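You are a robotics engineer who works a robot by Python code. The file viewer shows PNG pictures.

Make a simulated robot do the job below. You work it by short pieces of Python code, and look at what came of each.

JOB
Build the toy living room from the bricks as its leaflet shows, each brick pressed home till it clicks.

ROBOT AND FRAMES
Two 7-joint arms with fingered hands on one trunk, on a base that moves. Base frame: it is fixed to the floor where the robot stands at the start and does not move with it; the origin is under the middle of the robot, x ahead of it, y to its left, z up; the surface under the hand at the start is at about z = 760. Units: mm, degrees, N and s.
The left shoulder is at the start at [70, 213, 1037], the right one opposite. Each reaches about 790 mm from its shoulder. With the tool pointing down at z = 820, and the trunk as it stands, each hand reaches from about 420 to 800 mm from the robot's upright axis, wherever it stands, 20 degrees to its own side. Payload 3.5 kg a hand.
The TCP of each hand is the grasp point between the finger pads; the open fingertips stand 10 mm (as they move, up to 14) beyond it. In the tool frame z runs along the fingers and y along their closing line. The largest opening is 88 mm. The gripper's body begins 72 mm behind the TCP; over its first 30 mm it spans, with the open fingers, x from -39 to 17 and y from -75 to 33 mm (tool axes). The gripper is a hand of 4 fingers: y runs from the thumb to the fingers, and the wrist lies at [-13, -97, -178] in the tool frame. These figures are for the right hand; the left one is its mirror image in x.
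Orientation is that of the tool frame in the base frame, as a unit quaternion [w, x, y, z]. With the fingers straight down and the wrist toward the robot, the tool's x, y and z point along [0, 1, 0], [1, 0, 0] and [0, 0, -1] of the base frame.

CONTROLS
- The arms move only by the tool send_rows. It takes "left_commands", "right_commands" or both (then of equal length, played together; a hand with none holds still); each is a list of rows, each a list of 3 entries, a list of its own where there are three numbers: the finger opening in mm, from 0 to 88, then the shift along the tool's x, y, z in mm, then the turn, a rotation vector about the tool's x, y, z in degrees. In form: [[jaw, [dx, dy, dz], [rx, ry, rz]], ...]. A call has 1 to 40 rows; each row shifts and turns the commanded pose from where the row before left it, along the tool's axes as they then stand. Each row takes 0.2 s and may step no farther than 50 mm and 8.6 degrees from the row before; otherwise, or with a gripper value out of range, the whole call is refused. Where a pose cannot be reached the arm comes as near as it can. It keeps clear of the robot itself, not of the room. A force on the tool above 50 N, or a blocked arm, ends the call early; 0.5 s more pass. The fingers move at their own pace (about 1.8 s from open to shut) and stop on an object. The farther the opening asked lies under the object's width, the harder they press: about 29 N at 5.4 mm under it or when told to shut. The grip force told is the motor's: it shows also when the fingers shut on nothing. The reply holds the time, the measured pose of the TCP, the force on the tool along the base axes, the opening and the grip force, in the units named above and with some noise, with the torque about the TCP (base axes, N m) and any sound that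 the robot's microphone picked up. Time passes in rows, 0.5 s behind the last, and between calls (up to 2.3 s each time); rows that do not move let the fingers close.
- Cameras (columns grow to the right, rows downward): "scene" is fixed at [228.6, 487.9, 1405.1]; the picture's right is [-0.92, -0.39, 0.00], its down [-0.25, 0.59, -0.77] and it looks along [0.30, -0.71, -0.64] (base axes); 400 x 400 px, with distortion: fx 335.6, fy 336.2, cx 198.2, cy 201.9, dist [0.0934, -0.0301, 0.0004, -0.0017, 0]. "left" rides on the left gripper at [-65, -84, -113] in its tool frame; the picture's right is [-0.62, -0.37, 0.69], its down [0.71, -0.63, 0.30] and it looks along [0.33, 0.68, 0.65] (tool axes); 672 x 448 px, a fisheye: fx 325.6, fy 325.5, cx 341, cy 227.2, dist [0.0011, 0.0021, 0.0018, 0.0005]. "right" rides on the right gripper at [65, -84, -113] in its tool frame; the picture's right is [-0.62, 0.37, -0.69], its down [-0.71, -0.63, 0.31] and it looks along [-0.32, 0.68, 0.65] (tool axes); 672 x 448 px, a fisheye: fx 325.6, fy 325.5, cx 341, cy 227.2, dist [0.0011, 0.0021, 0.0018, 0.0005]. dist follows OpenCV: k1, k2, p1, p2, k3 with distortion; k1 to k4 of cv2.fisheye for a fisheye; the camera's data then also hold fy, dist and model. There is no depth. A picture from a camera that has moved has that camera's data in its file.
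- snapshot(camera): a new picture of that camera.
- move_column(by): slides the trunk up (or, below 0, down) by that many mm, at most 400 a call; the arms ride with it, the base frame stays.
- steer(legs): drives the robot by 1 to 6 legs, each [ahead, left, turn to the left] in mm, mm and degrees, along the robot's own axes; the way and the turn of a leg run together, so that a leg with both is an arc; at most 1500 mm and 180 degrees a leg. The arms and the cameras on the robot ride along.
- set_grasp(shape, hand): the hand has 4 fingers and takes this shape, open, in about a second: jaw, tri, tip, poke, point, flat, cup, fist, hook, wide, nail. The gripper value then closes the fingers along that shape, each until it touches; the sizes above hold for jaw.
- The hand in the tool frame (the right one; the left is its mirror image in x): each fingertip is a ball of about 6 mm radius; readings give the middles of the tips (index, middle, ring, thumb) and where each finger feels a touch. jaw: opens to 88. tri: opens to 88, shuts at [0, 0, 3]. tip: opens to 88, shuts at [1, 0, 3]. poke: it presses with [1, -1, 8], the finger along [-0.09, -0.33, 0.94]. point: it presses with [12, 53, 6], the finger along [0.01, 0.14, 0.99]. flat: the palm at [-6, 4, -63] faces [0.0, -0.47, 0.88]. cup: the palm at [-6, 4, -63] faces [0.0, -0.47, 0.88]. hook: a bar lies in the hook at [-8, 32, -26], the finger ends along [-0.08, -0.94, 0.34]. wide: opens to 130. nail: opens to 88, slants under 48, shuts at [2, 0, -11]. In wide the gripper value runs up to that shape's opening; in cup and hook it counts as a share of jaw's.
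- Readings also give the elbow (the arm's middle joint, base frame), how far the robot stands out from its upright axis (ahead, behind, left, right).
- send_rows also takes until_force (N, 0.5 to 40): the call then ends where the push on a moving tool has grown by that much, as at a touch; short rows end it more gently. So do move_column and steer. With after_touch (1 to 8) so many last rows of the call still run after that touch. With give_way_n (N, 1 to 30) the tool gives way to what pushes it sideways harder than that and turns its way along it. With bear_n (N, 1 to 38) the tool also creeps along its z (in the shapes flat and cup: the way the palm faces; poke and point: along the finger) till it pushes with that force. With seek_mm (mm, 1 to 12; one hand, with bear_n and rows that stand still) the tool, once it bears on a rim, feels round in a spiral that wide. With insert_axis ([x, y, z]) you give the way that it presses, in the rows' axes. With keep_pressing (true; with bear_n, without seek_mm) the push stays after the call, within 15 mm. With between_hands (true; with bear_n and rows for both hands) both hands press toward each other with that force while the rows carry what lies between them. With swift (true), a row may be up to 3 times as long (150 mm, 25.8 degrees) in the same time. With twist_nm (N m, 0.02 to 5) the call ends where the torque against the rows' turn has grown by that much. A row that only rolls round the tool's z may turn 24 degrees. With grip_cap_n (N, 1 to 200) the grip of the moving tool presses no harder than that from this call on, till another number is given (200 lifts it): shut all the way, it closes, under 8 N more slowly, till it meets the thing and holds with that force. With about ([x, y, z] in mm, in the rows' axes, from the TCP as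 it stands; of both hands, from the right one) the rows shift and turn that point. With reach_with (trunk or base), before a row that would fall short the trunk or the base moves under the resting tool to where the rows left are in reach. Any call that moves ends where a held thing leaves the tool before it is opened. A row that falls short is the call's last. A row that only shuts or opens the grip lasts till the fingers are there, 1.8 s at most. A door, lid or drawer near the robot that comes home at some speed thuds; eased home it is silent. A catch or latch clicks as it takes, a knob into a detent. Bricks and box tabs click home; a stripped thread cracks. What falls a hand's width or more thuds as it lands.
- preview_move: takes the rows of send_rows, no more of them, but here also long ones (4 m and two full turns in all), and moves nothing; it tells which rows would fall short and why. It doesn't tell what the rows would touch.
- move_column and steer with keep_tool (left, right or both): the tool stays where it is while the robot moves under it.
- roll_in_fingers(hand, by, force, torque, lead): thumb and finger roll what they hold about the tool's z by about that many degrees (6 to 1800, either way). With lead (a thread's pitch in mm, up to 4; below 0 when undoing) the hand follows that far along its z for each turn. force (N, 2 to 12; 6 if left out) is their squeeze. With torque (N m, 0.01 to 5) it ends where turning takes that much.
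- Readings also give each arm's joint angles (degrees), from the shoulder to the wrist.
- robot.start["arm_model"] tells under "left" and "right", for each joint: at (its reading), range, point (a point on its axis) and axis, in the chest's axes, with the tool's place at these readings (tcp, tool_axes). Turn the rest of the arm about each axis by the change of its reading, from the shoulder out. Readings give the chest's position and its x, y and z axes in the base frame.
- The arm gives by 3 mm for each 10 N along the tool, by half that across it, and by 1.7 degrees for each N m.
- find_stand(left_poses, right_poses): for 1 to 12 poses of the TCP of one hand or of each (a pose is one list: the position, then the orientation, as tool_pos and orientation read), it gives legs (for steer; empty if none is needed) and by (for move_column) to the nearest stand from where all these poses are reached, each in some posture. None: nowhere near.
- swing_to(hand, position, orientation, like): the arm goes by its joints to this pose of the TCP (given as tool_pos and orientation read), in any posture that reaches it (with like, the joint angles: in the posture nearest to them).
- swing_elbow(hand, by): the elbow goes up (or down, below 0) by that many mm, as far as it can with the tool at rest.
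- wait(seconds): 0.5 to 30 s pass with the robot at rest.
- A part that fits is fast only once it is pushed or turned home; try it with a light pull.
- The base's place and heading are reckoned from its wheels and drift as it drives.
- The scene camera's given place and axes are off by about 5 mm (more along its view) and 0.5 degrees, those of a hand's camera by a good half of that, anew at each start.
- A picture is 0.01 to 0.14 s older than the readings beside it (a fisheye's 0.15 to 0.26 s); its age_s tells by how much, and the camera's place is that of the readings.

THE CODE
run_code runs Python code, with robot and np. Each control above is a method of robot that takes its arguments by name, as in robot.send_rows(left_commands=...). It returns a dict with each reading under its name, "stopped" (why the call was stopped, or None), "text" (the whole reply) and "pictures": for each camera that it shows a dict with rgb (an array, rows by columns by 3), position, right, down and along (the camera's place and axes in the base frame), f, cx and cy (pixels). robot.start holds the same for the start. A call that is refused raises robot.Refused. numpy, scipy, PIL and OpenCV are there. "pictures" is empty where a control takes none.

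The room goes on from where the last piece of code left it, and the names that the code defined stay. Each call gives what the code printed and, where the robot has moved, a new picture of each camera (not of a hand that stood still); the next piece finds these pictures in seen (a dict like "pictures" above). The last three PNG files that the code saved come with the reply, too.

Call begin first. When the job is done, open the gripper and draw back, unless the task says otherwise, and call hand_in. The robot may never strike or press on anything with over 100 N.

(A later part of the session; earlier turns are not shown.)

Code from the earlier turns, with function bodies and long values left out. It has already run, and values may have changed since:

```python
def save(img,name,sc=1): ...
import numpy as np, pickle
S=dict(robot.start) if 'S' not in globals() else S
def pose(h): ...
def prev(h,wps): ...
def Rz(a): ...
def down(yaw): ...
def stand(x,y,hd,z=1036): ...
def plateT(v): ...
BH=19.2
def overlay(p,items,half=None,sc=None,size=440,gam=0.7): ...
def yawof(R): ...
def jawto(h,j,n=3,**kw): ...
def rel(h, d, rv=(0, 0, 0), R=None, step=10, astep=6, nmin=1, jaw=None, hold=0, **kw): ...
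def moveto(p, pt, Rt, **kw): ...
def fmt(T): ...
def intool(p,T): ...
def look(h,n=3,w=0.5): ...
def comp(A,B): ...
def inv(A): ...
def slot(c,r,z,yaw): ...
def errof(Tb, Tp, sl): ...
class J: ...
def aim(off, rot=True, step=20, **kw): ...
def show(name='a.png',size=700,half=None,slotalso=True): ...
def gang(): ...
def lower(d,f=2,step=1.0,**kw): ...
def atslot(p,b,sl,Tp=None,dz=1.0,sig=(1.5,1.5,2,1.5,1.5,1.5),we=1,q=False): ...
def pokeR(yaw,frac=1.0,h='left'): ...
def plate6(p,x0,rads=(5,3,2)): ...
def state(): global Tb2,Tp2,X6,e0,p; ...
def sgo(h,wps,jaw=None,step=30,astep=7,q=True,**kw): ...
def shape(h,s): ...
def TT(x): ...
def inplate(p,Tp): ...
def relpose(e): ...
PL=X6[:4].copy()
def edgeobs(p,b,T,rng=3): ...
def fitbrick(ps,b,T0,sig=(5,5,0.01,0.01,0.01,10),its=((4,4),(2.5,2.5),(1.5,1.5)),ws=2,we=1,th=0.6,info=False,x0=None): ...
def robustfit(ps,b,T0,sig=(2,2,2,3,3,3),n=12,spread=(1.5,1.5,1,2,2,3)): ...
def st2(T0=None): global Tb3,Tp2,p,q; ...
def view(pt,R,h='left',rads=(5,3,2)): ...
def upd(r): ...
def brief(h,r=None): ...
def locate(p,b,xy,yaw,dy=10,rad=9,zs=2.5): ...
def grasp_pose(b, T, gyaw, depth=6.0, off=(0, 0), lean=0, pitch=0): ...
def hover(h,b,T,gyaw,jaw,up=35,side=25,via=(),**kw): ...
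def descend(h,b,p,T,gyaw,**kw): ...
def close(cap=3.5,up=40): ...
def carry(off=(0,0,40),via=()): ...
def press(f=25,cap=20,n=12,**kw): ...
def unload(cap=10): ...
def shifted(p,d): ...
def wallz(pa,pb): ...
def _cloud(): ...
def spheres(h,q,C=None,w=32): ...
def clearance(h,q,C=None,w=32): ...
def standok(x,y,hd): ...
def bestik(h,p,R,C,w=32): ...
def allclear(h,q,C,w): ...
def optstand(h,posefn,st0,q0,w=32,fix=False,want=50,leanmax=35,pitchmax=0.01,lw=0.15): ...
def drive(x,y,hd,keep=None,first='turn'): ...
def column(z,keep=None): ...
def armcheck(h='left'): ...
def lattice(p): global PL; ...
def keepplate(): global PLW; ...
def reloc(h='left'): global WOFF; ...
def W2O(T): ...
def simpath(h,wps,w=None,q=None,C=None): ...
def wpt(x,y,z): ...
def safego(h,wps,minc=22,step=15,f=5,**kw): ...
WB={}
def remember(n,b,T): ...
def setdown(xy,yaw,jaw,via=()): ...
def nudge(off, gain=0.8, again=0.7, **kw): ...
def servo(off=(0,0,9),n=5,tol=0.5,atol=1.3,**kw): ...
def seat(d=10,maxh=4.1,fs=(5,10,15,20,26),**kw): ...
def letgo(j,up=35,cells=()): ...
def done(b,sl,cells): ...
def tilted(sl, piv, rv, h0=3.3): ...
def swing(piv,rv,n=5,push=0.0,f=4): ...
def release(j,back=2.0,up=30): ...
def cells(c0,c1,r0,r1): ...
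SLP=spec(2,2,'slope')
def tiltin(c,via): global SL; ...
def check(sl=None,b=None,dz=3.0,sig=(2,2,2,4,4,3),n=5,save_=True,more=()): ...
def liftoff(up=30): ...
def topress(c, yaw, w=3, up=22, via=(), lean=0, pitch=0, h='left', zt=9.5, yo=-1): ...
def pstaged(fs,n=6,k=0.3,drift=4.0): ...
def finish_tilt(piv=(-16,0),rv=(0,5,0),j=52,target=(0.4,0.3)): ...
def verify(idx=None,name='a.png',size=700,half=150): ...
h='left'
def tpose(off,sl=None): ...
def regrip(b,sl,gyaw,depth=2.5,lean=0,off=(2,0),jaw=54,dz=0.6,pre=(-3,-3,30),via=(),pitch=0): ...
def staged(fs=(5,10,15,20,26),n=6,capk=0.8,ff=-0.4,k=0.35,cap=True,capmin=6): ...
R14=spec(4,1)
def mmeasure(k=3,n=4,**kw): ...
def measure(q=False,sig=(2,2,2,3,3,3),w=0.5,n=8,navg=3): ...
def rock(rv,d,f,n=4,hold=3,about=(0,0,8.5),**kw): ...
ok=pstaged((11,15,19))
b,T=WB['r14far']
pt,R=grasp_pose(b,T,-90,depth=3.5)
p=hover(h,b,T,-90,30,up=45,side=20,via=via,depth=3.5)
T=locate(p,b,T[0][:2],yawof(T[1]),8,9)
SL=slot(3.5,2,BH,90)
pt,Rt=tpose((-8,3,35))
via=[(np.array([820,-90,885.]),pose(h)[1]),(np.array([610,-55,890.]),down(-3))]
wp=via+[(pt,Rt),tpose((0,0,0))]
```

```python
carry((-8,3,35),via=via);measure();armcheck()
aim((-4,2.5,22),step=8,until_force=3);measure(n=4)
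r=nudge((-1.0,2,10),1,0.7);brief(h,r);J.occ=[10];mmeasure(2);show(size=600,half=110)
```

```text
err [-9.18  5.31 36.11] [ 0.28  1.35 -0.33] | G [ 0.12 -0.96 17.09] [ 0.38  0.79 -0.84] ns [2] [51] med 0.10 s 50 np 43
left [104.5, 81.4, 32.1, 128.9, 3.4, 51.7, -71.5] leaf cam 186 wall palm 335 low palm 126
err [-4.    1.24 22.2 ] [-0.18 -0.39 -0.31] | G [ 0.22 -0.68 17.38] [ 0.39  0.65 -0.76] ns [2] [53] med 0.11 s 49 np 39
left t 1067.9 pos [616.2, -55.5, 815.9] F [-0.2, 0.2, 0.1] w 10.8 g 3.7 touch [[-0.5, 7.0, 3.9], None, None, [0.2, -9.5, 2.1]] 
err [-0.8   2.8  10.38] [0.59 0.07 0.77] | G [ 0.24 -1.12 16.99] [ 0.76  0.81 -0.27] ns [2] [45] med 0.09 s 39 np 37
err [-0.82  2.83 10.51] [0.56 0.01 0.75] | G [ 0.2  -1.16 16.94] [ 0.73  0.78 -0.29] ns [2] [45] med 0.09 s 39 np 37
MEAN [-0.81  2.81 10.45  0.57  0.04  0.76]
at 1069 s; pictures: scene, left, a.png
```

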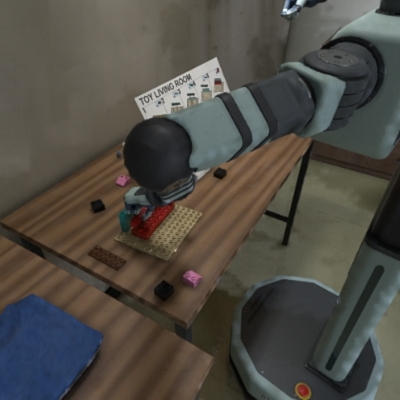

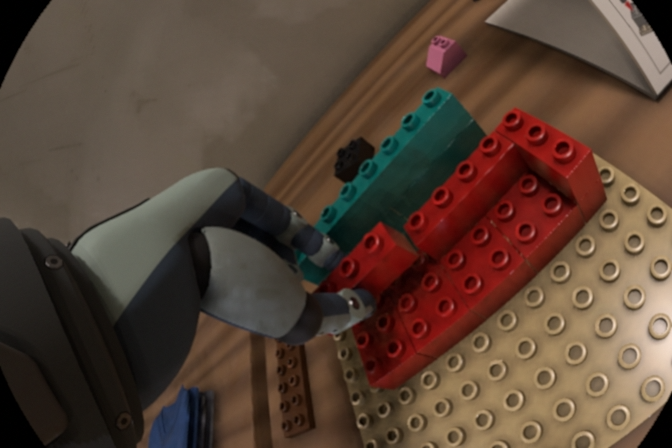

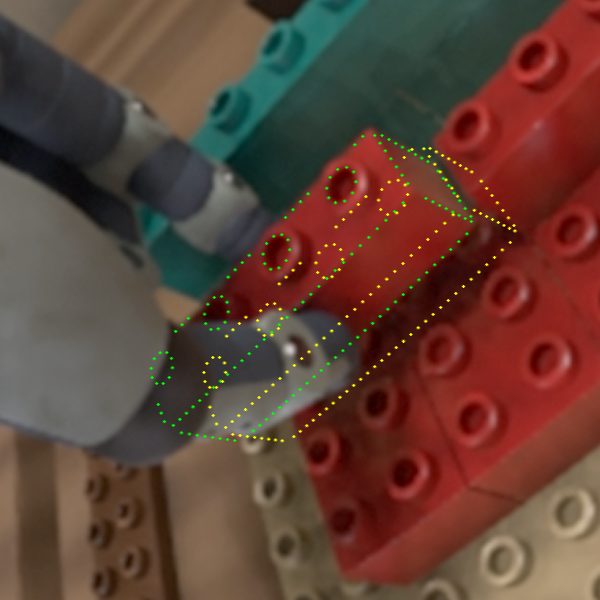

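```python
r=nudge((0.6,0.9,3.5),1,0.7);brief(h,r);mmeasure(2,sig=(1.5,1,1.5,1.5,1.5,2))
d=np.array([0.7,0.4])-J.e[0][:2]
if np.abs(d).max()>0.4: r=nudge((0.7,0.4,2.3),0.9,0.6);brief(h,r);mmeasure(2,sig=(1.5,1,1.5,1.5,1.5,2))
show(size=600,half=90,slotalso=False)
```

```text
left t 1069.7 pos [619.2, -55.1, 808.7] F [-0.6, 0.2, -0.4] w 10.8 g 4.2 touch [[1.1, 6.8, 2.8], None, None, [0.2, -8.8, 1.7]] 
err [1.11 1.52 3.44] [0.77 0.23 0.7 ] | G [ 0.73 -1.07 17.06] [1.5  1.08 0.08] ns [2] [44] med 0.12 s 38 np 35
err [1.   1.44 3.52] [0.61 0.22 0.81] | G [ 0.6  -1.19 16.99] [1.36 1.07 0.2 ] ns [2] [37] med 0.11 s 34 np 35
MEAN [1.06 1.48 3.48 0.69 0.22 0.75]
left t 1071.2 pos [618.1, -56.7, 808.8] F [-0.2, 0.3, 0.3] w 10.8 g 3.9 touch [[0.3, 7.5, 2.5], None, None, [-0.8, -8.8, 1.9]] 
err [0.61 0.36 2.81] [0.22 0.05 0.45] | G [ 0.5  -1.34 16.78] [1.47 1.08 0.29] ns [2] [29] med 0.09 s 30 np 35
err [0.58 0.38 2.65] [0.14 0.03 0.35] | G [ 0.49 -1.34 16.8 ] [1.33 1.05 0.23] ns [2] [29] med 0.10 s 30 np 35
MEAN [0.59 0.37 2.73 0.18 0.04 0.4 ]
at 1072 s; pictures: scene, left, a.png
```

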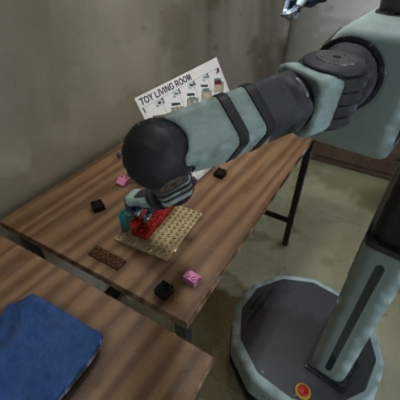

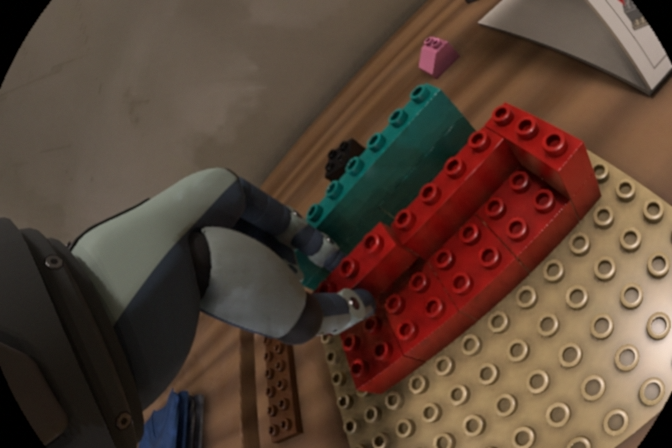

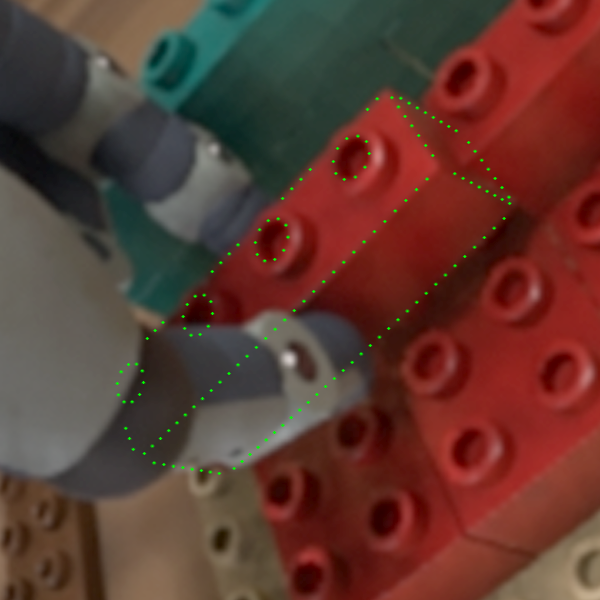

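```python
r=lower(7,2);mmeasure(2,sig=(1.5,1,1.5,1.5,1.5,2));print('vs level slot',errof(J.Tb,J.Tp,SL))
if J.e[0][2]<0 and np.abs(J.e[0][:2]).max()<1.6:
    swing((-8,0),(0,2.5,0));release(19,back=1.8,up=30)
    r=rel(h,[-12,25,10],step=8);e=check(dz=3)
else: show(size=600,half=90,slotalso=False)
```

```text
left t 1074.2 pos [618.8, -56.7, 804.0] F [0.8, -0.1, 1.9] w 10.9 g 4.4 touch [[-0.2, 6.8, 3.5], None, None, [0.6, -9.2, 2.6]] STOP stopped in row 8 (left hand): the force 
err [ 0.98  0.26 -1.31] [ 0.75 -0.37  0.19] | G [ 0.45 -1.01 16.59] [ 1.91  0.74 -0.14] ns [2] [23] med 0.11 s 27 np 35
err [ 1.07  0.31 -1.18] [ 0.9  -0.85  0.1 ] | G [ 0.81 -0.85 16.5 ] [ 2.06  0.4  -0.24] ns [2] [28] med 0.10 s 29 np 33
MEAN [ 1.02  0.28 -1.25  0.83 -0.61  0.14]
vs level slot (array([0.9 , 0.28, 3.44]), array([  0.84, -10.61,   0.07]))
left t 1076.8 pos [618.0, -56.9, 804.1] F [-0.9, -0.9, 2.4] w 10.9 g 3.8 touch [[0.3, 6.9, 3.0], None, None, [-0.7, -8.8, 1.1]] 
left t 1078.8 pos [616.8, -56.6, 803.3] F [-1.2, -0.6, 0.0] w 21.0 g 0.0 touch [[0.8, 30.1, -19.4], None, None, None] 
[[0.1, 14.7, 3.8], [6.3, -3.6, -41.0], [20.7, -6.3, -47.1], [0.8, -17.2, 2.2]]
left t 1080.2 pos [616.7, -57.5, 814.0] F [-0.6, 0.9, -1.6] w 18.0 g 0.0 touch None 
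check [1.35 0.35 2.54] [  1.19 -10.78   0.53] [4] s 74 np 48 PL [579.36 -87.15 770.12  -3.76]
at 1083 s; pictures: scene, left, a.png
```

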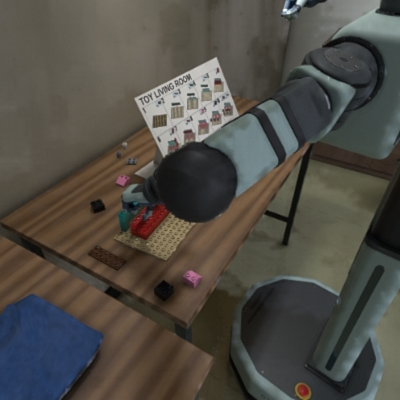

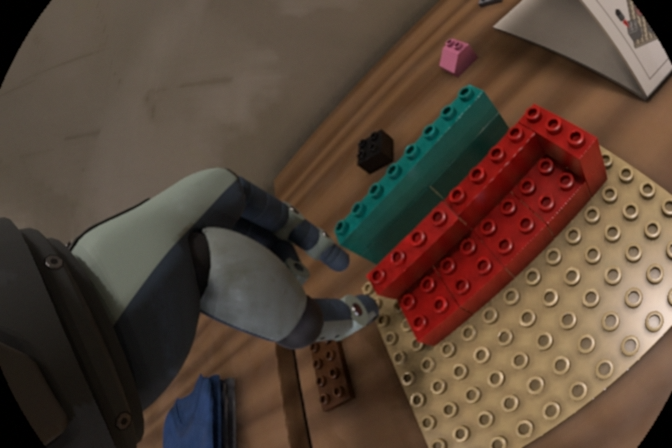

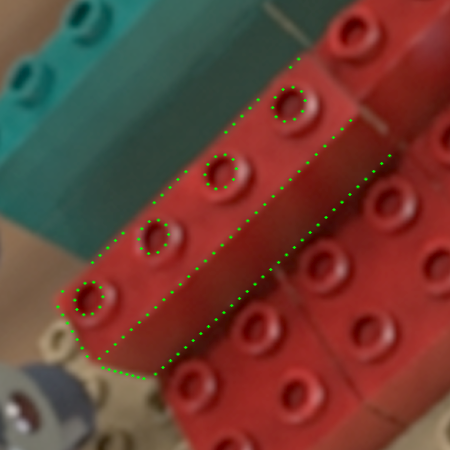

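```python
r=jawto(h,4,3,grip_cap_n=4)
topress(SL[0]+[-2.4,0,BH+3.2],0,w=4,up=20,pitch=5)
p=look(h);J.sl=SL;J.G=intool(p,comp(J.Tp,relpose((np.array([1.2,0.3,2.5]),np.array([0,-9.,0])))))
measure(n=6,sig=(1.5,1,2,1.5,5,1.5))
r=rock((0,8,0),(1.8,0,0),5,n=5,grip_cap_n=14)
J.G=intool(look(h),J.Tb);measure(n=6,sig=(2,1.5,2,1.5,6,1.5));show(size=600,half=90,slotalso=False)
```

```text
left t 1091.2 pos [618.8, -57.8, 817.2] F [-0.1, -0.7, 2.7] w 3.1 g 0.1 touch [[-0.9, 8.6, 8.9], None, None, None] STOP stopped in row 12 (left hand): the force
[-1.2  7.5  3.3] [-0.4 -8.9  2.3] [[-1.5, 8.0, 4.1], [6.7, -2.3, -39.3], [21.3, -6.1, -45.7], [-0.4, -8.9, 2.3]] height over aim 0.5
err [1.16 0.48 2.56] [ 0.73 -3.69  0.18] | G [ 0.17  0.94 29.78] [0.45 1.45 0.63] ns [2] [44] med 0.10 s 37 np 37
left t 1094.0 pos [623.5, -58.2, 815.6] F [1.3, 0.8, 5.1] w 4.7 g 4.6 touch [[0.6, 5.2, 8.0], None, None, [-1.6, -1.6, 4.2]] 
err [0.95 0.21 1.95] [ 0.97 -3.33  0.34] | G [ 0.18  0.47 29.74] [ 1.02 -5.98  0.54] ns [1] [43] med 0.08 s 30 np 36
at 1095 s; pictures: scene, left, a.png
```

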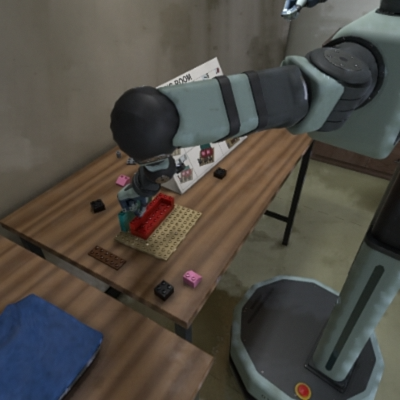

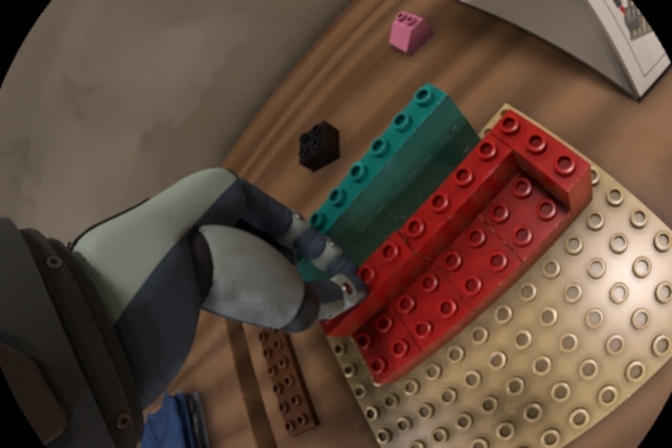

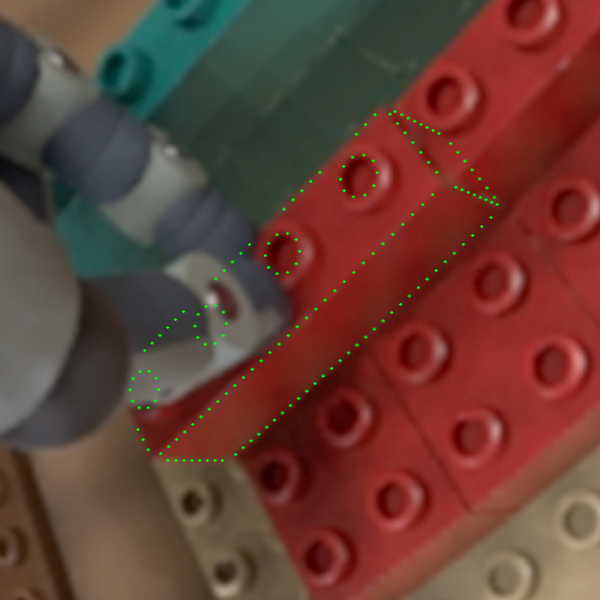

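```python
r=rock((0,0,0),(0.5,0,0),8,n=2,hold=4)
ok='click' in r['text'] or pstaged((12,16));print(ok)
if not ok: measure(n=6,sig=(2,1.5,2,1.5,6,1.5));show(size=600,half=90,slotalso=False)
```

```text
left t 1096.5 pos [622.9, -57.6, 816.3] F [0.7, 0.4, 8.0] w 4.7 g 5.2 touch [[0.6, 5.5, 7.9], None, None, [-1.6, -3.5, 5.5]] 
left t 1098.2 pos [625.0, -58.0, 814.1] F [0.8, 1.1, 12.5] w 5.3 g 5.0 touch [[1.1, 4.6, 7.9], None, None, [-2.3, -5.2, 7.8]] 
  >> t=1099.6 heard: click
left t 1099.6 pos [625.3, -58.1, 813.9] F [-0.4, 2.8, 14.8] w 5.4 g 5.3 touch [[0.0, 4.3, 7.6], None, None, [-2.1, -5.7, 8.1]] 
True
at 1100 s; pictures: scene, left
```

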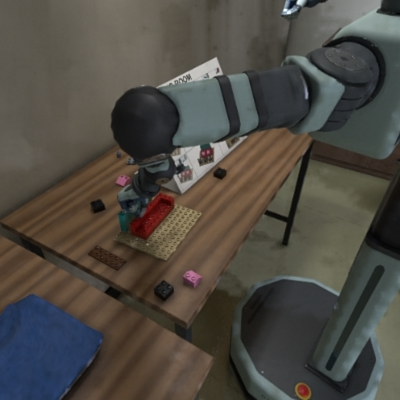

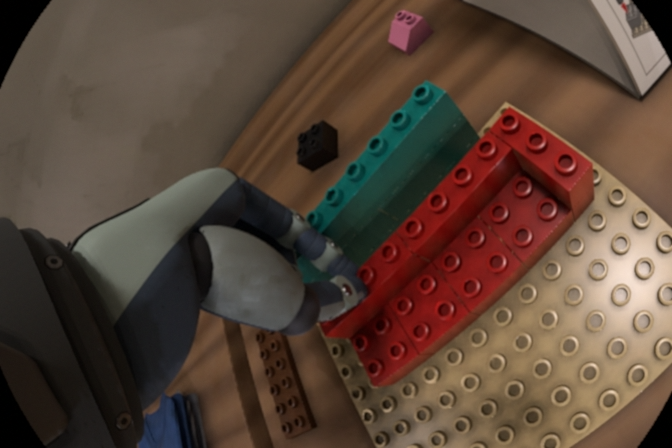

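```python
print(liftoff(35))
r=rel(h,[-15,30,10],step=10);e=check(dz=0)
done(R14,SL,[]);del WB['r14far'];J.occ=[]
st=S['robot x, y, heading']
Tn=W2O((np.array([428,44,759.]),Rz(80)));Tf=W2O(WB['pinkfar'][1]);print(SLP,fmt(Tf))
def bk(name,T,b,gy,zs=(1150,1190,1230,1270),st=None,w=46,**kw):
    pt,R=grasp_pose(b,T,gy,**kw)
    for z in zs:
        c,q,t=bestik(h,pt,R,stand(*(st or S['robot x, y, heading']),z),w)
        print(name,gy,kw,z,None if q is None else q.round().tolist(),t)
bk('near',Tn,SLP,-90,depth=4.5)
for ln in (-20,-30): bk('far',Tf,SLP,90,depth=4.5,lean=ln,zs=(1150,1190))
for c in (3.5,7.5):
    Ts=comp(plateT(PL),slot(c,3.5,BH,0));bk('slot%g'%c,Ts,SLP,-90,depth=4.5,zs=(1190,1270));bk('slot%g'%c,Ts,SLP,90,depth=4.5,lean=-28,zs=(1190,1270))
```

```text
left t 1101.5 pos [624.0, -58.0, 813.7] F [0.3, -0.7, 1.3] w 4.8 g 5.1 touch None 
left t 1102.4 pos [621.6, -57.7, 812.9] F [-0.7, 0.2, 0.6] w 8.5 g 0.0 touch [[-1.5, 24.1, -11.7], None, None, None] 
left t 1103.9 pos [623.3, -58.3, 820.8] F [-0.5, 0.4, 0.6] w 7.5 g 0.1 touch None 
True
check [ 0.04 -0.24 -0.05] [-0.19  0.1  -0.21] [4] s 72 np 47 PL [580.13 -86.4  770.64  -4.2 ]
{'nx': 2, 'ny': 2, 'kind': 'slope', 'H': 19.2} [ 779.64 -216.48  758.5 ] yaw -99.32 tilt [-0. -0.]
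near -90 {'depth': 4.5} 1150 [120.0, 66.0, -50.0, 137.0, -68.0, 30.0, -105.0] leaf fing 288 wall palm 510 low palm 58
near -90 {'depth': 4.5} 1190 [93.0, 124.0, 26.0, 132.0, -5.0, 26.0, -118.0] leaf fing 288 wall palm 510 low palm 58
near -90 {'depth': 4.5} 1230 [95.0, 92.0, -4.0, 123.0, -42.0, 28.0, -109.0] leaf fing 288 wall palm 510 low palm 58
near -90 {'depth': 4.5} 1270 [124.0, 106.0, -24.0, 115.0, -30.0, 24.0, -114.0] leaf fing 288 wall palm 510 low palm 58
far 90 {'depth': 4.5, 'lean': -20} 1150 [74.0, 44.0, 81.0, 74.0, 26.0, 12.0, -54.0] leaf cam 14 wall palm 128 low palm 50
far 90 {'depth': 4.5, 'lean': -20} 1190 [69.0, 41.0, 80.0, 68.0, 21.0, 10.0, -57.0] leaf cam 14 wall palm 128 low palm 50
far 90 {'depth': 4.5, 'lean': -30} 1150 [94.0, 33.0, 27.0, 72.0, -11.0, 0.0, -19.0] leaf cam 34 wall palm 128 low palm 43
far 90 {'depth': 4.5, 'lean': -30} 1190 [86.0, 31.0, 30.0, 64.0, -14.0, -0.0, -20.0] leaf cam 34 wall palm 128 low palm 43
slot3.5 -90 {'depth': 4.5} 1190 [112.0, 44.0, -6.0, 93.0, -25.0, -31.0, -111.0] leaf fing 142 wall wrist 333 low palm 84
slot3.5 -90 {'depth': 4.5} 1270 [91.0, 41.0, 2.0, 78.0, -33.0, -29.0, -108.0] leaf fing 142 wall wrist 333 low palm 84
slot3.5 90 {'depth': 4.5, 'lean': -28} 1190 [100.0, 3.0, 14.0, 116.0, 62.0, 22.0, 130.0] leaf cam 110 wall cam 347 low palm 71
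slot3.5 90 {'depth': 4.5, 'lean': -28} 1270 [84.0, 7.0, 19.0, 98.0, 65.0, 28.0, 123.0] leaf cam 110 wall cam 347 low palm 71
slot7.5 -90 {'depth': 4.5} 1190 [111.0, 38.0, -0.0, 98.0, -23.0, -23.0, -107.0] leaf fing 80 wall wrist 330 low palm 84
slot7.5 -90 {'depth': 4.5} 1270 [93.0, 34.0, 4.0, 84.0, -30.0, -21.0, -105.0] leaf fing 80 wall wrist 330 low palm 84
slot7.5 90 {'depth': 4.5, 'lean': -28} 1190 [100.0, -8.0, 19.0, 112.0, 64.0, 12.0, 134.0] leaf cam 66 wall cam 343 low palm 71
slot7.5 90 {'depth': 4.5, 'lean': -28} 1270 [84.0, -4.0, 21.0, 94.0, 68.0, 18.0, 128.0] leaf cam 66 wall cam 343 low palm 71
at 1107 s; pictures: scene, left, a.png
```

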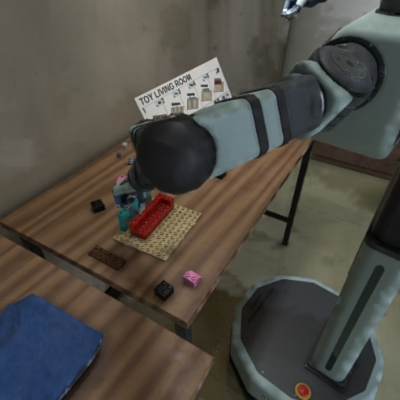

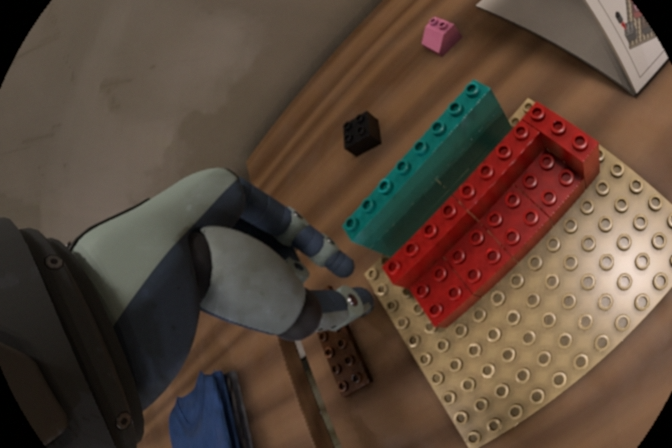

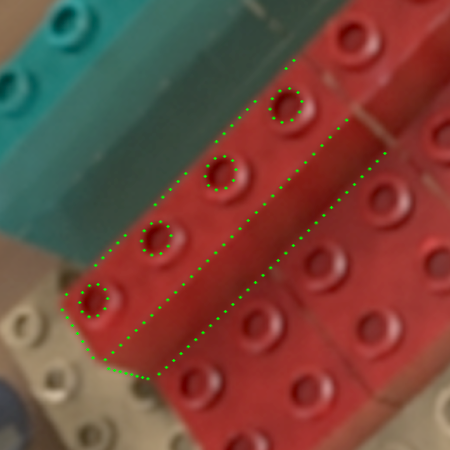

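```python
b=SLP;T=Tn;pt,R=grasp_pose(b,T,-90,depth=4.5);print(pose(h)[0])
via=[(np.array([560,10,865.]),down(-15))]
wp=via+[(pt+R[:,0]*25+[0,0,45],R),(pt,R)]
simpath(h,wp,w=46);print(prev(h,wp))
```

```text
[608.3 -26.  858.8]
0 [116.0, 109.0, 46.0, 130.0, 42.0, 28.0, -83.0] e 0 leaf fing 225 wall palm 350 low palm 143
1 [103.0, 144.0, 48.0, 136.0, 32.0, 23.0, -113.0] e 0 leaf fing 317 wall palm 508 low palm 103
2 [109.0, 144.0, 32.0, 132.0, 21.0, 27.0, -124.0] e 0 leaf fing 288 wall palm 510 low palm 58
every row is in reach
left fingertips at the last pose, as now bent (base frame): [[439.0, 38.0, 773.0], [427.0, 47.0, 817.0], [426.0, 61.0, 823.0], [417.0, 42.0, 774.0]]
at 1107 s; pictures: scene
```

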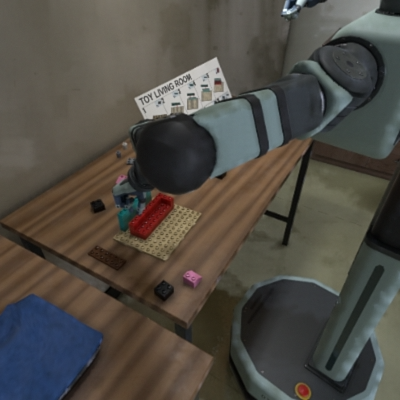

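```python
column(1240,'left')
p=hover(h,b,T,-90,46,up=45,side=25,via=[(np.array([560,10,860.]),down(-15))],depth=4.5);armcheck()
best=None
T=locate(p,b,T[0][:2],yawof(T[1]),20,12)
save(np.hstack([overlay(p,[(b,T)],size=448),p['rgb']]),'a.png')
```

```text
chest [127.1, -269.3, 1238.8] None
left [96.8, 129.5, 29.8, 127.5, 3.9, 21.4, -118.4] leaf fing 320 wall palm 510 low palm 103
found [425.88  38.92 759.  ] yaw 78.23 tilt [-0. -0.] c 0.83 [2] [61] med 0.22 s 48
at 1111 s; pictures: scene, right, left, a.png
```

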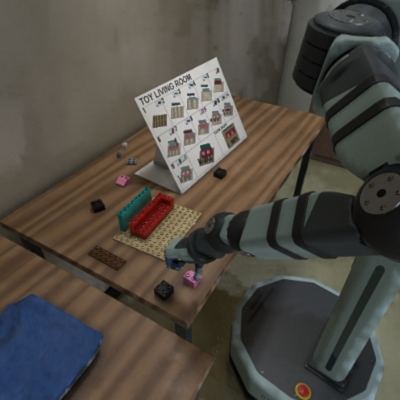

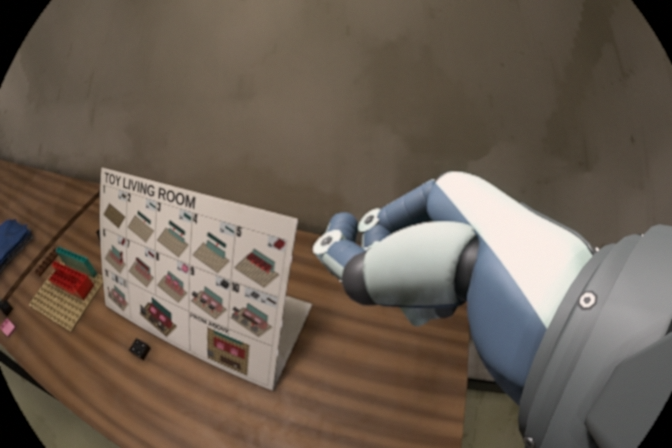

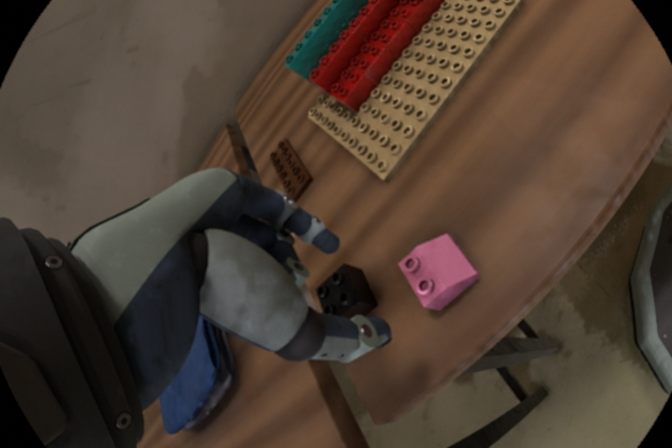

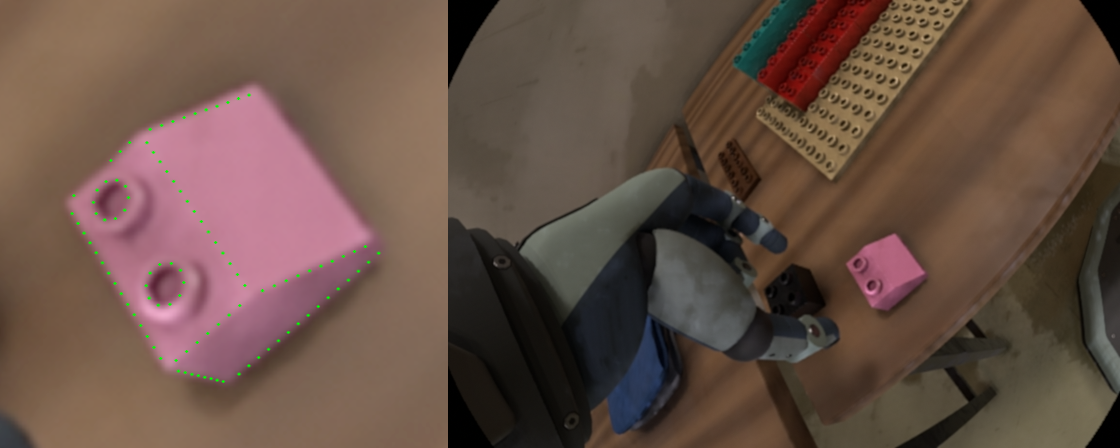

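```python
src=open('lib5.py').read();i=src.index('def bfaces');j=src.index('def bedges');exec(src[i:j].replace('(0,H),(-a,LIP)','(XT,H),(-a,LIP)'))
res=[]
for LIP in (3,4,5,6,7):
    for XT in (0.5,-0.3,-1.1):
        T2,I=robustfit([p],b,T,sig=(3,3,2,0.01,0.01,4),n=2);res.append((round(I['s'],1),LIP,XT,round(I['med'],2),fmt(T2)))
for r_ in sorted(res)[::-1][:6]: print(r_)
_,LIP,XT,_,_=max(res);T,I=robustfit([p],b,T,sig=(3,3,2,0.01,0.01,4),n=3);save(overlay(p,[(b,T)],size=600),'a.png')
```

```text
(np.float64(55.3), 6, 0.5, 0.1, '[426.    38.99 758.69] yaw 77.89 tilt [-0. -0.]')
(np.float64(54.0), 7, 0.5, 0.1, '[426.25  39.13 758.15] yaw 77.59 tilt [-0. -0.]')
(np.float64(53.7), 6, -0.3, 0.08, '[426.21  39.11 758.22] yaw 77.76 tilt [-0. -0.]')
(np.float64(53.3), 5, -0.3, 0.13, '[426.    38.99 758.68] yaw 78.02 tilt [-0. -0.]')
(np.float64(53.1), 5, 0.5, 0.14, '[425.82  38.89 759.1 ] yaw 78.13 tilt [-0. -0.]')
(np.float64(52.7), 7, -0.3, 0.08, '[426.37  39.2  757.86] yaw 77.53 tilt [-0. -0.]')
at 1111 s; pictures: a.png
```

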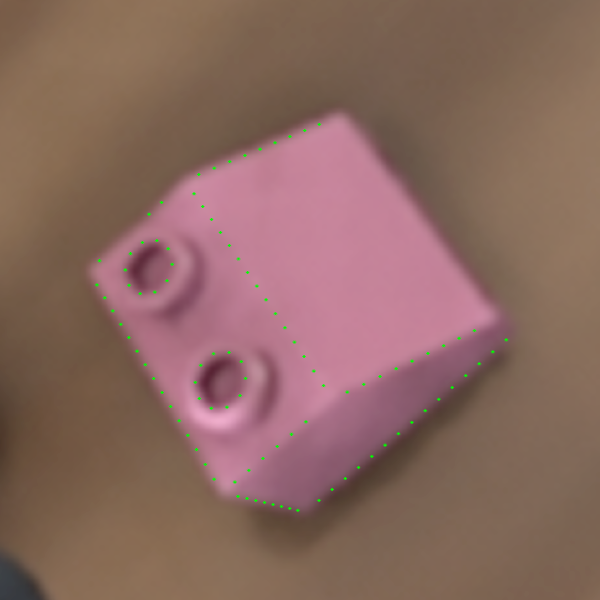

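```python
LIP=6;XT=-0.1
descend(h,b,p,T,-90,depth=4.3,off=(2.5,-0.7))
close(4,45)
SL=slot(7.5,3.5,BH,0);J.sl=SL;J.occ=[]
pt,Rt=tpose((-8,2,35));print(pt)
via=[(np.array([470,20,860.]),down(-30)),(np.array([560,-80,870.]),down(-80))]
wp=via+[(pt,Rt),tpose((0,0,0))]
simpath(h,wp);print(prev(h,wp))
```

```text
above [427.49  40.02 758.33] yaw 77.41 tilt [-0. -0.] [2] s 44
down [427.18  39.85 758.81] yaw 77.74 tilt [-0. -0.] [2] s 39 G [-3.64 -1.5  16.71]
left t 1116.9 pos [429.2, 43.3, 775.2] F [-0.2, 0.3, -0.1] w 26.5 g 4.1 touch [[-0.2, 15.0, 3.7], None, None, [0.5, -16.0, 3.2]] 
left t 1119.6 pos [428.4, 43.8, 819.2] F [0.2, 0.3, 0.2] w 26.5 g 3.9 touch [[0.2, 15.4, 3.4], None, None, [0.1, -16.3, 2.9]] 
held G [-4.7  -0.87 15.8 ] [-2.8  -0.05  0.35] [1] s 39
[ 589.86 -118.37  836.35]
0 [94.0, 119.0, 44.0, 131.0, 19.0, 16.0, -115.0] e 0 leaf fing 290 wall palm 489 low palm 122
1 [99.0, 78.0, 48.0, 111.0, 27.0, -12.0, -125.0] e 0 leaf fing 256 wall palm 450 low palm 142
2 [91.0, 63.0, 48.0, 98.0, 21.0, -19.0, -133.0] e 0 leaf fing 94 wall wrist 341 low palm 118
3 [85.0, 58.0, 48.0, 91.0, 16.0, -21.0, -133.0] e 0 leaf palm 82 wall wrist 333 low palm 83
every row is in reach
left fingertips at the last pose, as now bent (base frame): [[598.0, -140.0, 800.0], [604.0, -120.0, 850.0], [618.0, -118.0, 857.0], [601.0, -101.0, 801.0]]
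at 1120 s; pictures: scene, left, a.png
```

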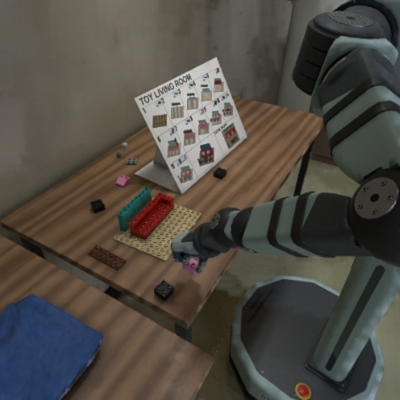

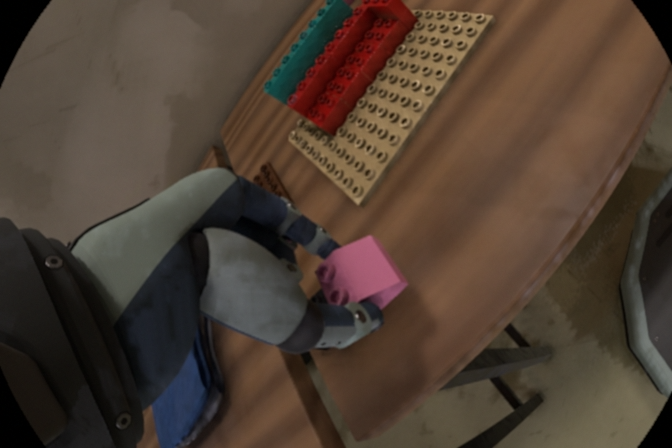

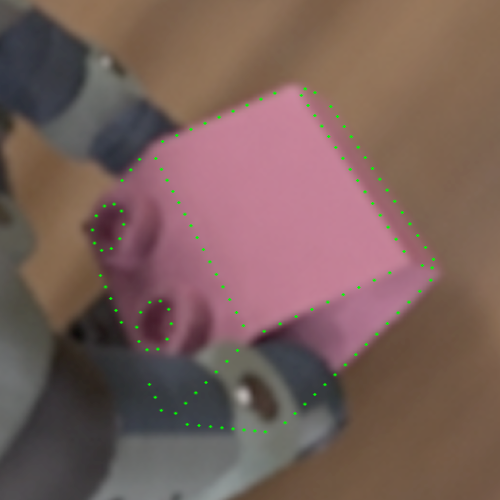

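```python
carry((-8,2,35),via=via);measure();armcheck()
aim((-4,1,24),step=8,until_force=3);measure(n=5);show(size=600,half=130)
```

```text
err [-6.74 -0.71 36.93] [-0.25 -3.41  0.23] | G [-4.09 -0.51 16.38] [-0.04 -0.09  0.35] ns [1] [62] med 0.18 s 40 np 52
left [91.4, 64.1, 48.9, 100.2, 21.9, -18.2, -133.5] leaf fing 95 wall wrist 343 low palm 121
err [-4.44  1.03 23.54] [-0.49  0.82 -0.14] | G [-4.06 -0.31 16.59] [-0.47 -0.43  0.18] ns [1] [60] med 0.20 s 42 np 48
at 1126 s; pictures: scene, left, a.png
```

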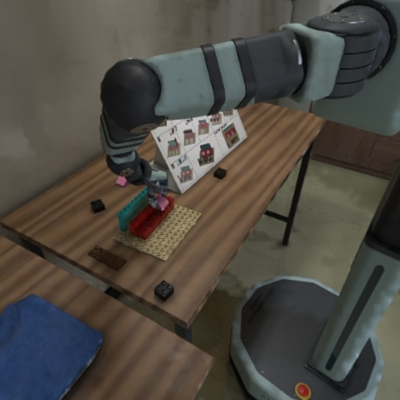

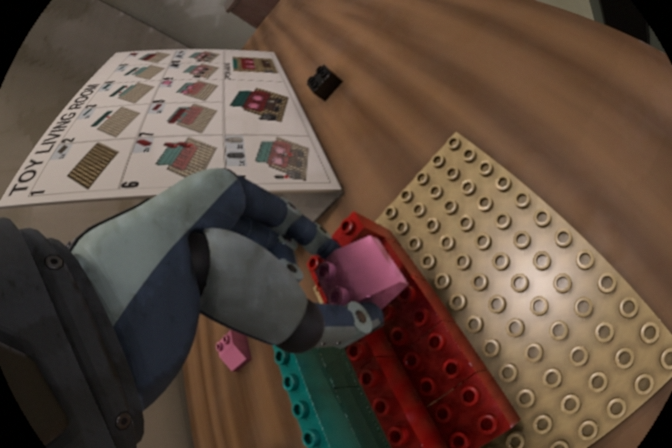

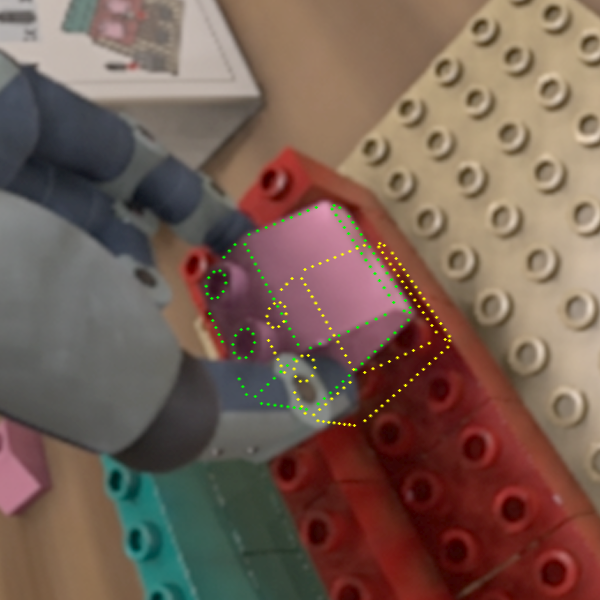

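```python
r=nudge((-1.8,0,10),1,0.5);brief(h,r);mmeasure(2)
r=nudge((0.1,-0.3,6.5),1,0.6);brief(h,r);mmeasure(2);show(size=600,half=110)
```

```text
left t 1126.6 pos [597.5, -119.3, 810.5] F [0.3, 0.0, 0.5] w 26.5 g 4.1 touch [[0.6, 15.1, 2.9], None, None, [-0.2, -16.4, 3.5]] 
err [-1.34  0.13  9.11] [-0.4   0.98 -0.07] | G [-4.14 -0.26 16.59] [-0.99 -0.62  0.2 ] ns [1] [60] med 0.16 s 41 np 52
err [-1.22  0.13  9.21] [-0.45  0.85 -0.04] | G [-4.13 -0.27 16.56] [-0.83 -0.67  0.23] ns [1] [57] med 0.17 s 41 np 50
MEAN [-1.28  0.13  9.16 -0.43  0.92 -0.06]
left t 1128.2 pos [597.5, -119.3, 808.2] F [0.5, 0.0, 0.7] w 26.5 g 4.0 touch [[-0.1, 14.5, 3.2], None, None, [0.0, -16.3, 2.7]] 
err [-0.2  -0.1   6.45] [-0.3   0.22 -0.05] | G [-4.06 -0.18 16.66] [-0.68 -0.79  0.22] ns [2] [59] med 0.15 s 44 np 49
err [-0.   -0.32  6.45] [-0.48  0.33 -0.2 ] | G [-4.   -0.03 16.83] [-0.83 -0.99  0.07] ns [2] [60] med 0.18 s 44 np 49
MEAN [-0.1  -0.21  6.45 -0.39  0.27 -0.13]
at 1129 s; pictures: scene, left, a.png
```

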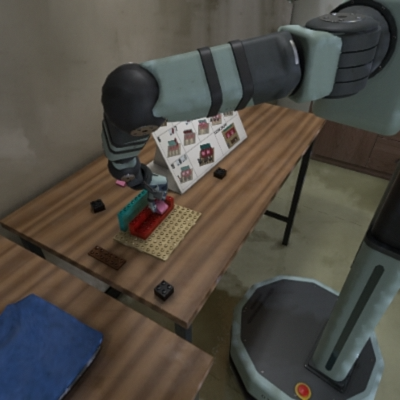

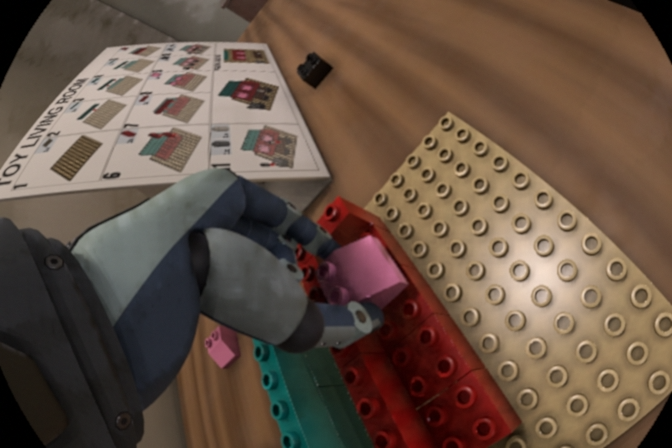

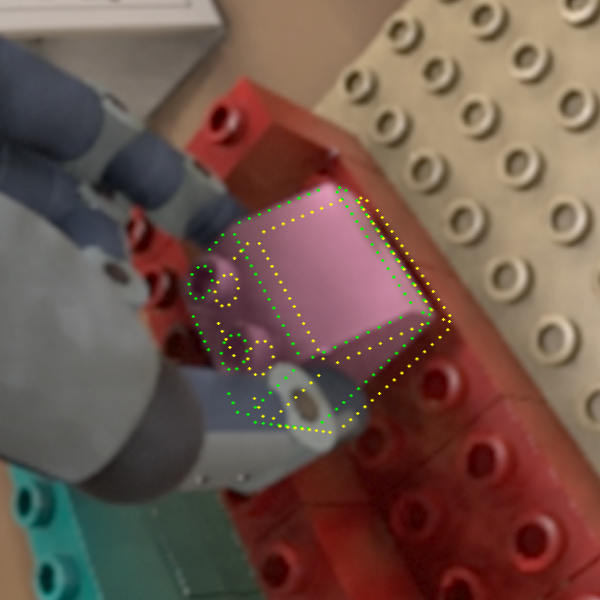

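```python
ok=seat(d=7,fs=(5,9,13,16),capk=1.1,capmin=9);show(size=600,half=110)
```

```text
left t 1131.3 pos [598.8, -118.5, 804.2] F [0.7, -0.3, 0.2] w 26.6 g 4.3 touch [[-0.4, 15.0, 3.1], None, None, [0.0, -17.0, 2.7]] STOP stopped in row 8 (left hand): the force 
err [ 0.48 -0.49  3.01] [ 0.03 -0.33  0.03] | G [-4.   -0.35 16.34] [-0.08 -0.49  0.28] ns [2] [59] med 0.21 s 43 np 51
left t 1133.2 pos [599.3, -118.6, 802.8] F [-0.5, 0.3, 3.5] w 26.2 g 9.0 touch [[-0.2, 15.9, 3.6], None, None, [0.0, -15.4, 1.9]] 
left t 1134.5 pos [598.8, -118.5, 801.7] F [0.1, 0.8, 7.1] w 25.6 g 9.5 touch [[-1.1, 16.0, 3.1], None, None, [0.5, -16.1, 1.8]] 
left t 1136.0 pos [599.2, -119.3, 799.3] F [0.1, 2.1, 12.6] w 24.9 g 13.8 touch [[1.1, 15.8, 4.2], None, None, [-0.2, -16.1, 2.1]] 
left t 1137.3 pos [599.3, -119.5, 799.0] F [-0.4, 2.0, 17.0] w 24.8 g 17.3 touch [[0.9, 15.2, 3.1], None, None, [0.0, -18.0, 4.2]] 
no click
err [ 0.79 -1.21 -0.96] [ 0.04  2.17 -0.36] | G [-3.91  0.73 15.01] [-2.85 -0.5  -0.05] ns [1] [60] med 0.18 s 43 np 49
at 1138 s; pictures: scene, left, a.png
```

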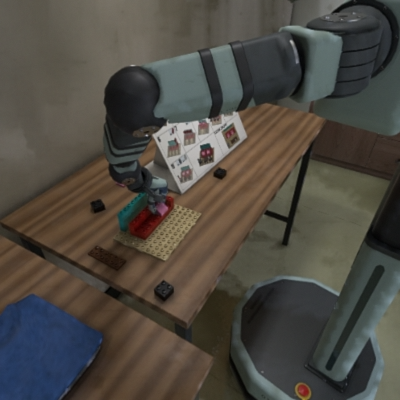

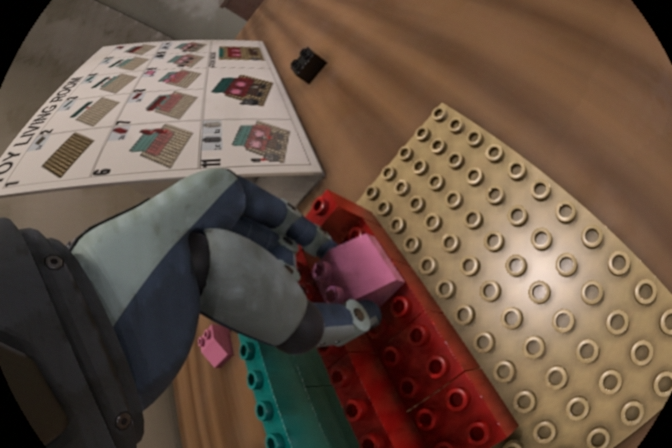

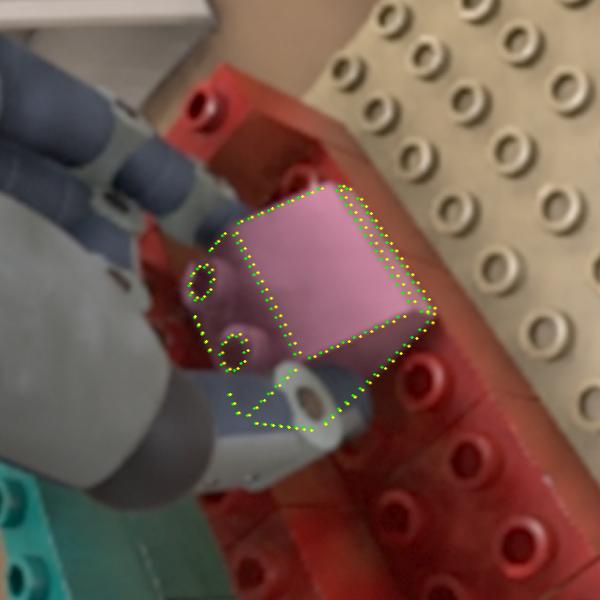

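```python
unload(8);r=jawto(h,35,2);brief(h,r)
r=rel(h,[0,0,3],step=1.5,until_force=3);brief(h,r)
measure(n=5,sig=(3,3,4,2,2,2))
T=comp(J.Tp,(SL[0]+[0.4,-0.4,0],SL[1]));pt,R=grasp_pose(SLP,T,-90,depth=3.3,off=(0.3,0));print(pt-J.p['tool'][0])
r=moveto(J.p,pt,R,step=2,until_force=3);brief(h,r);J.G=comp(inv((pt,R)),T)
r=jawto(h,0,1,grip_cap_n=6);r=jawto(h,0,3,grip_cap_n=14);brief(h,r);measure(n=5)
```

```text
left t 1139.6 pos [598.0, -117.8, 800.5] F [1.0, -1.3, 2.0] w 24.5 g 8.1 touch [[0.4, 16.7, 4.0], None, None, [0.4, -15.2, 3.0]] 
left t 1141.0 pos [597.8, -117.2, 799.8] F [0.3, 0.7, 0.7] w 35.9 g 0.2 touch [[0.5, 27.3, 9.3], None, None, None] 
left t 1141.9 pos [597.1, -117.5, 802.4] F [-0.1, 0.7, -1.0] w 37.0 g 0.1 touch None 
err [ 0.74 -1.19 -0.97] [-0.13  2.23 -0.24] | G [-3.93  4.53 18.56] [-2.61 -0.67 -0.04] ns [2] [65] med 0.22 s 47 np 50
[-4.18 -4.25  1.23]
left t 1143.5 pos [593.2, -121.2, 803.0] F [0.6, 0.2, 0.6] w 33.6 g 0.1 touch [[-1.6, 31.8, -0.9], None, None, None] 
left t 1145.5 pos [593.0, -121.5, 802.8] F [0.4, 0.2, 0.0] w 24.9 g 13.7 touch [[0.9, 14.6, 2.7], None, None, [0.4, -15.8, 2.1]] 
err [ 0.68 -0.81 -0.6 ] [0.28 1.57 0.03] | G [ 0.31 -0.   19.28] [-1.74  0.41  0.22] ns [1] [53] med 0.15 s 35 np 48
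at 1146 s; pictures: scene, left
```

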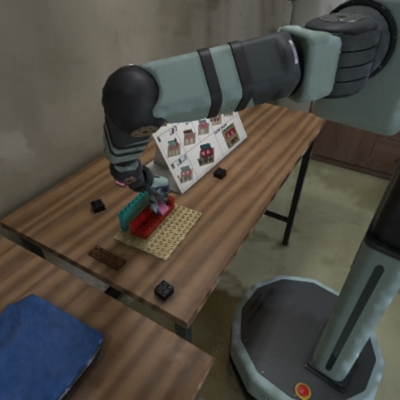

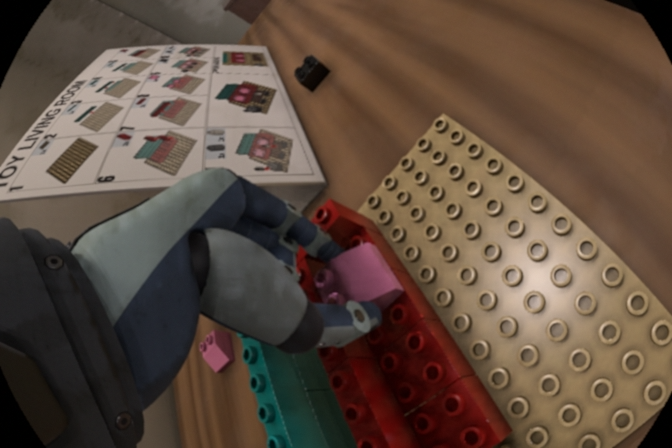

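```python
ok=staged((8,13,17),capk=1.1,capmin=14,ff=0);print(ok);measure(n=4)
```

```text
left t 1147.3 pos [593.4, -122.2, 801.4] F [-1.5, 2.7, 8.6] w 24.7 g 13.7 touch [[0.1, 15.7, 3.2], None, None, [-0.1, -15.1, 1.9]] 
  >> t=1148.7 heard: click
left t 1148.7 pos [594.0, -121.6, 800.2] F [-0.8, 2.9, 11.9] w 24.8 g 13.6 touch [[0.0, 15.0, 2.6], None, None, [0.2, -15.9, 1.9]] 
True
err [ 0.44 -0.51 -0.6 ] [-0.16  0.88 -0.08] | G [ 0.02 -0.64 17.09] [-1.33  0.22  0.21] ns [1] [52] med 0.18 s 34 np 48
at 1149 s; pictures: scene
```

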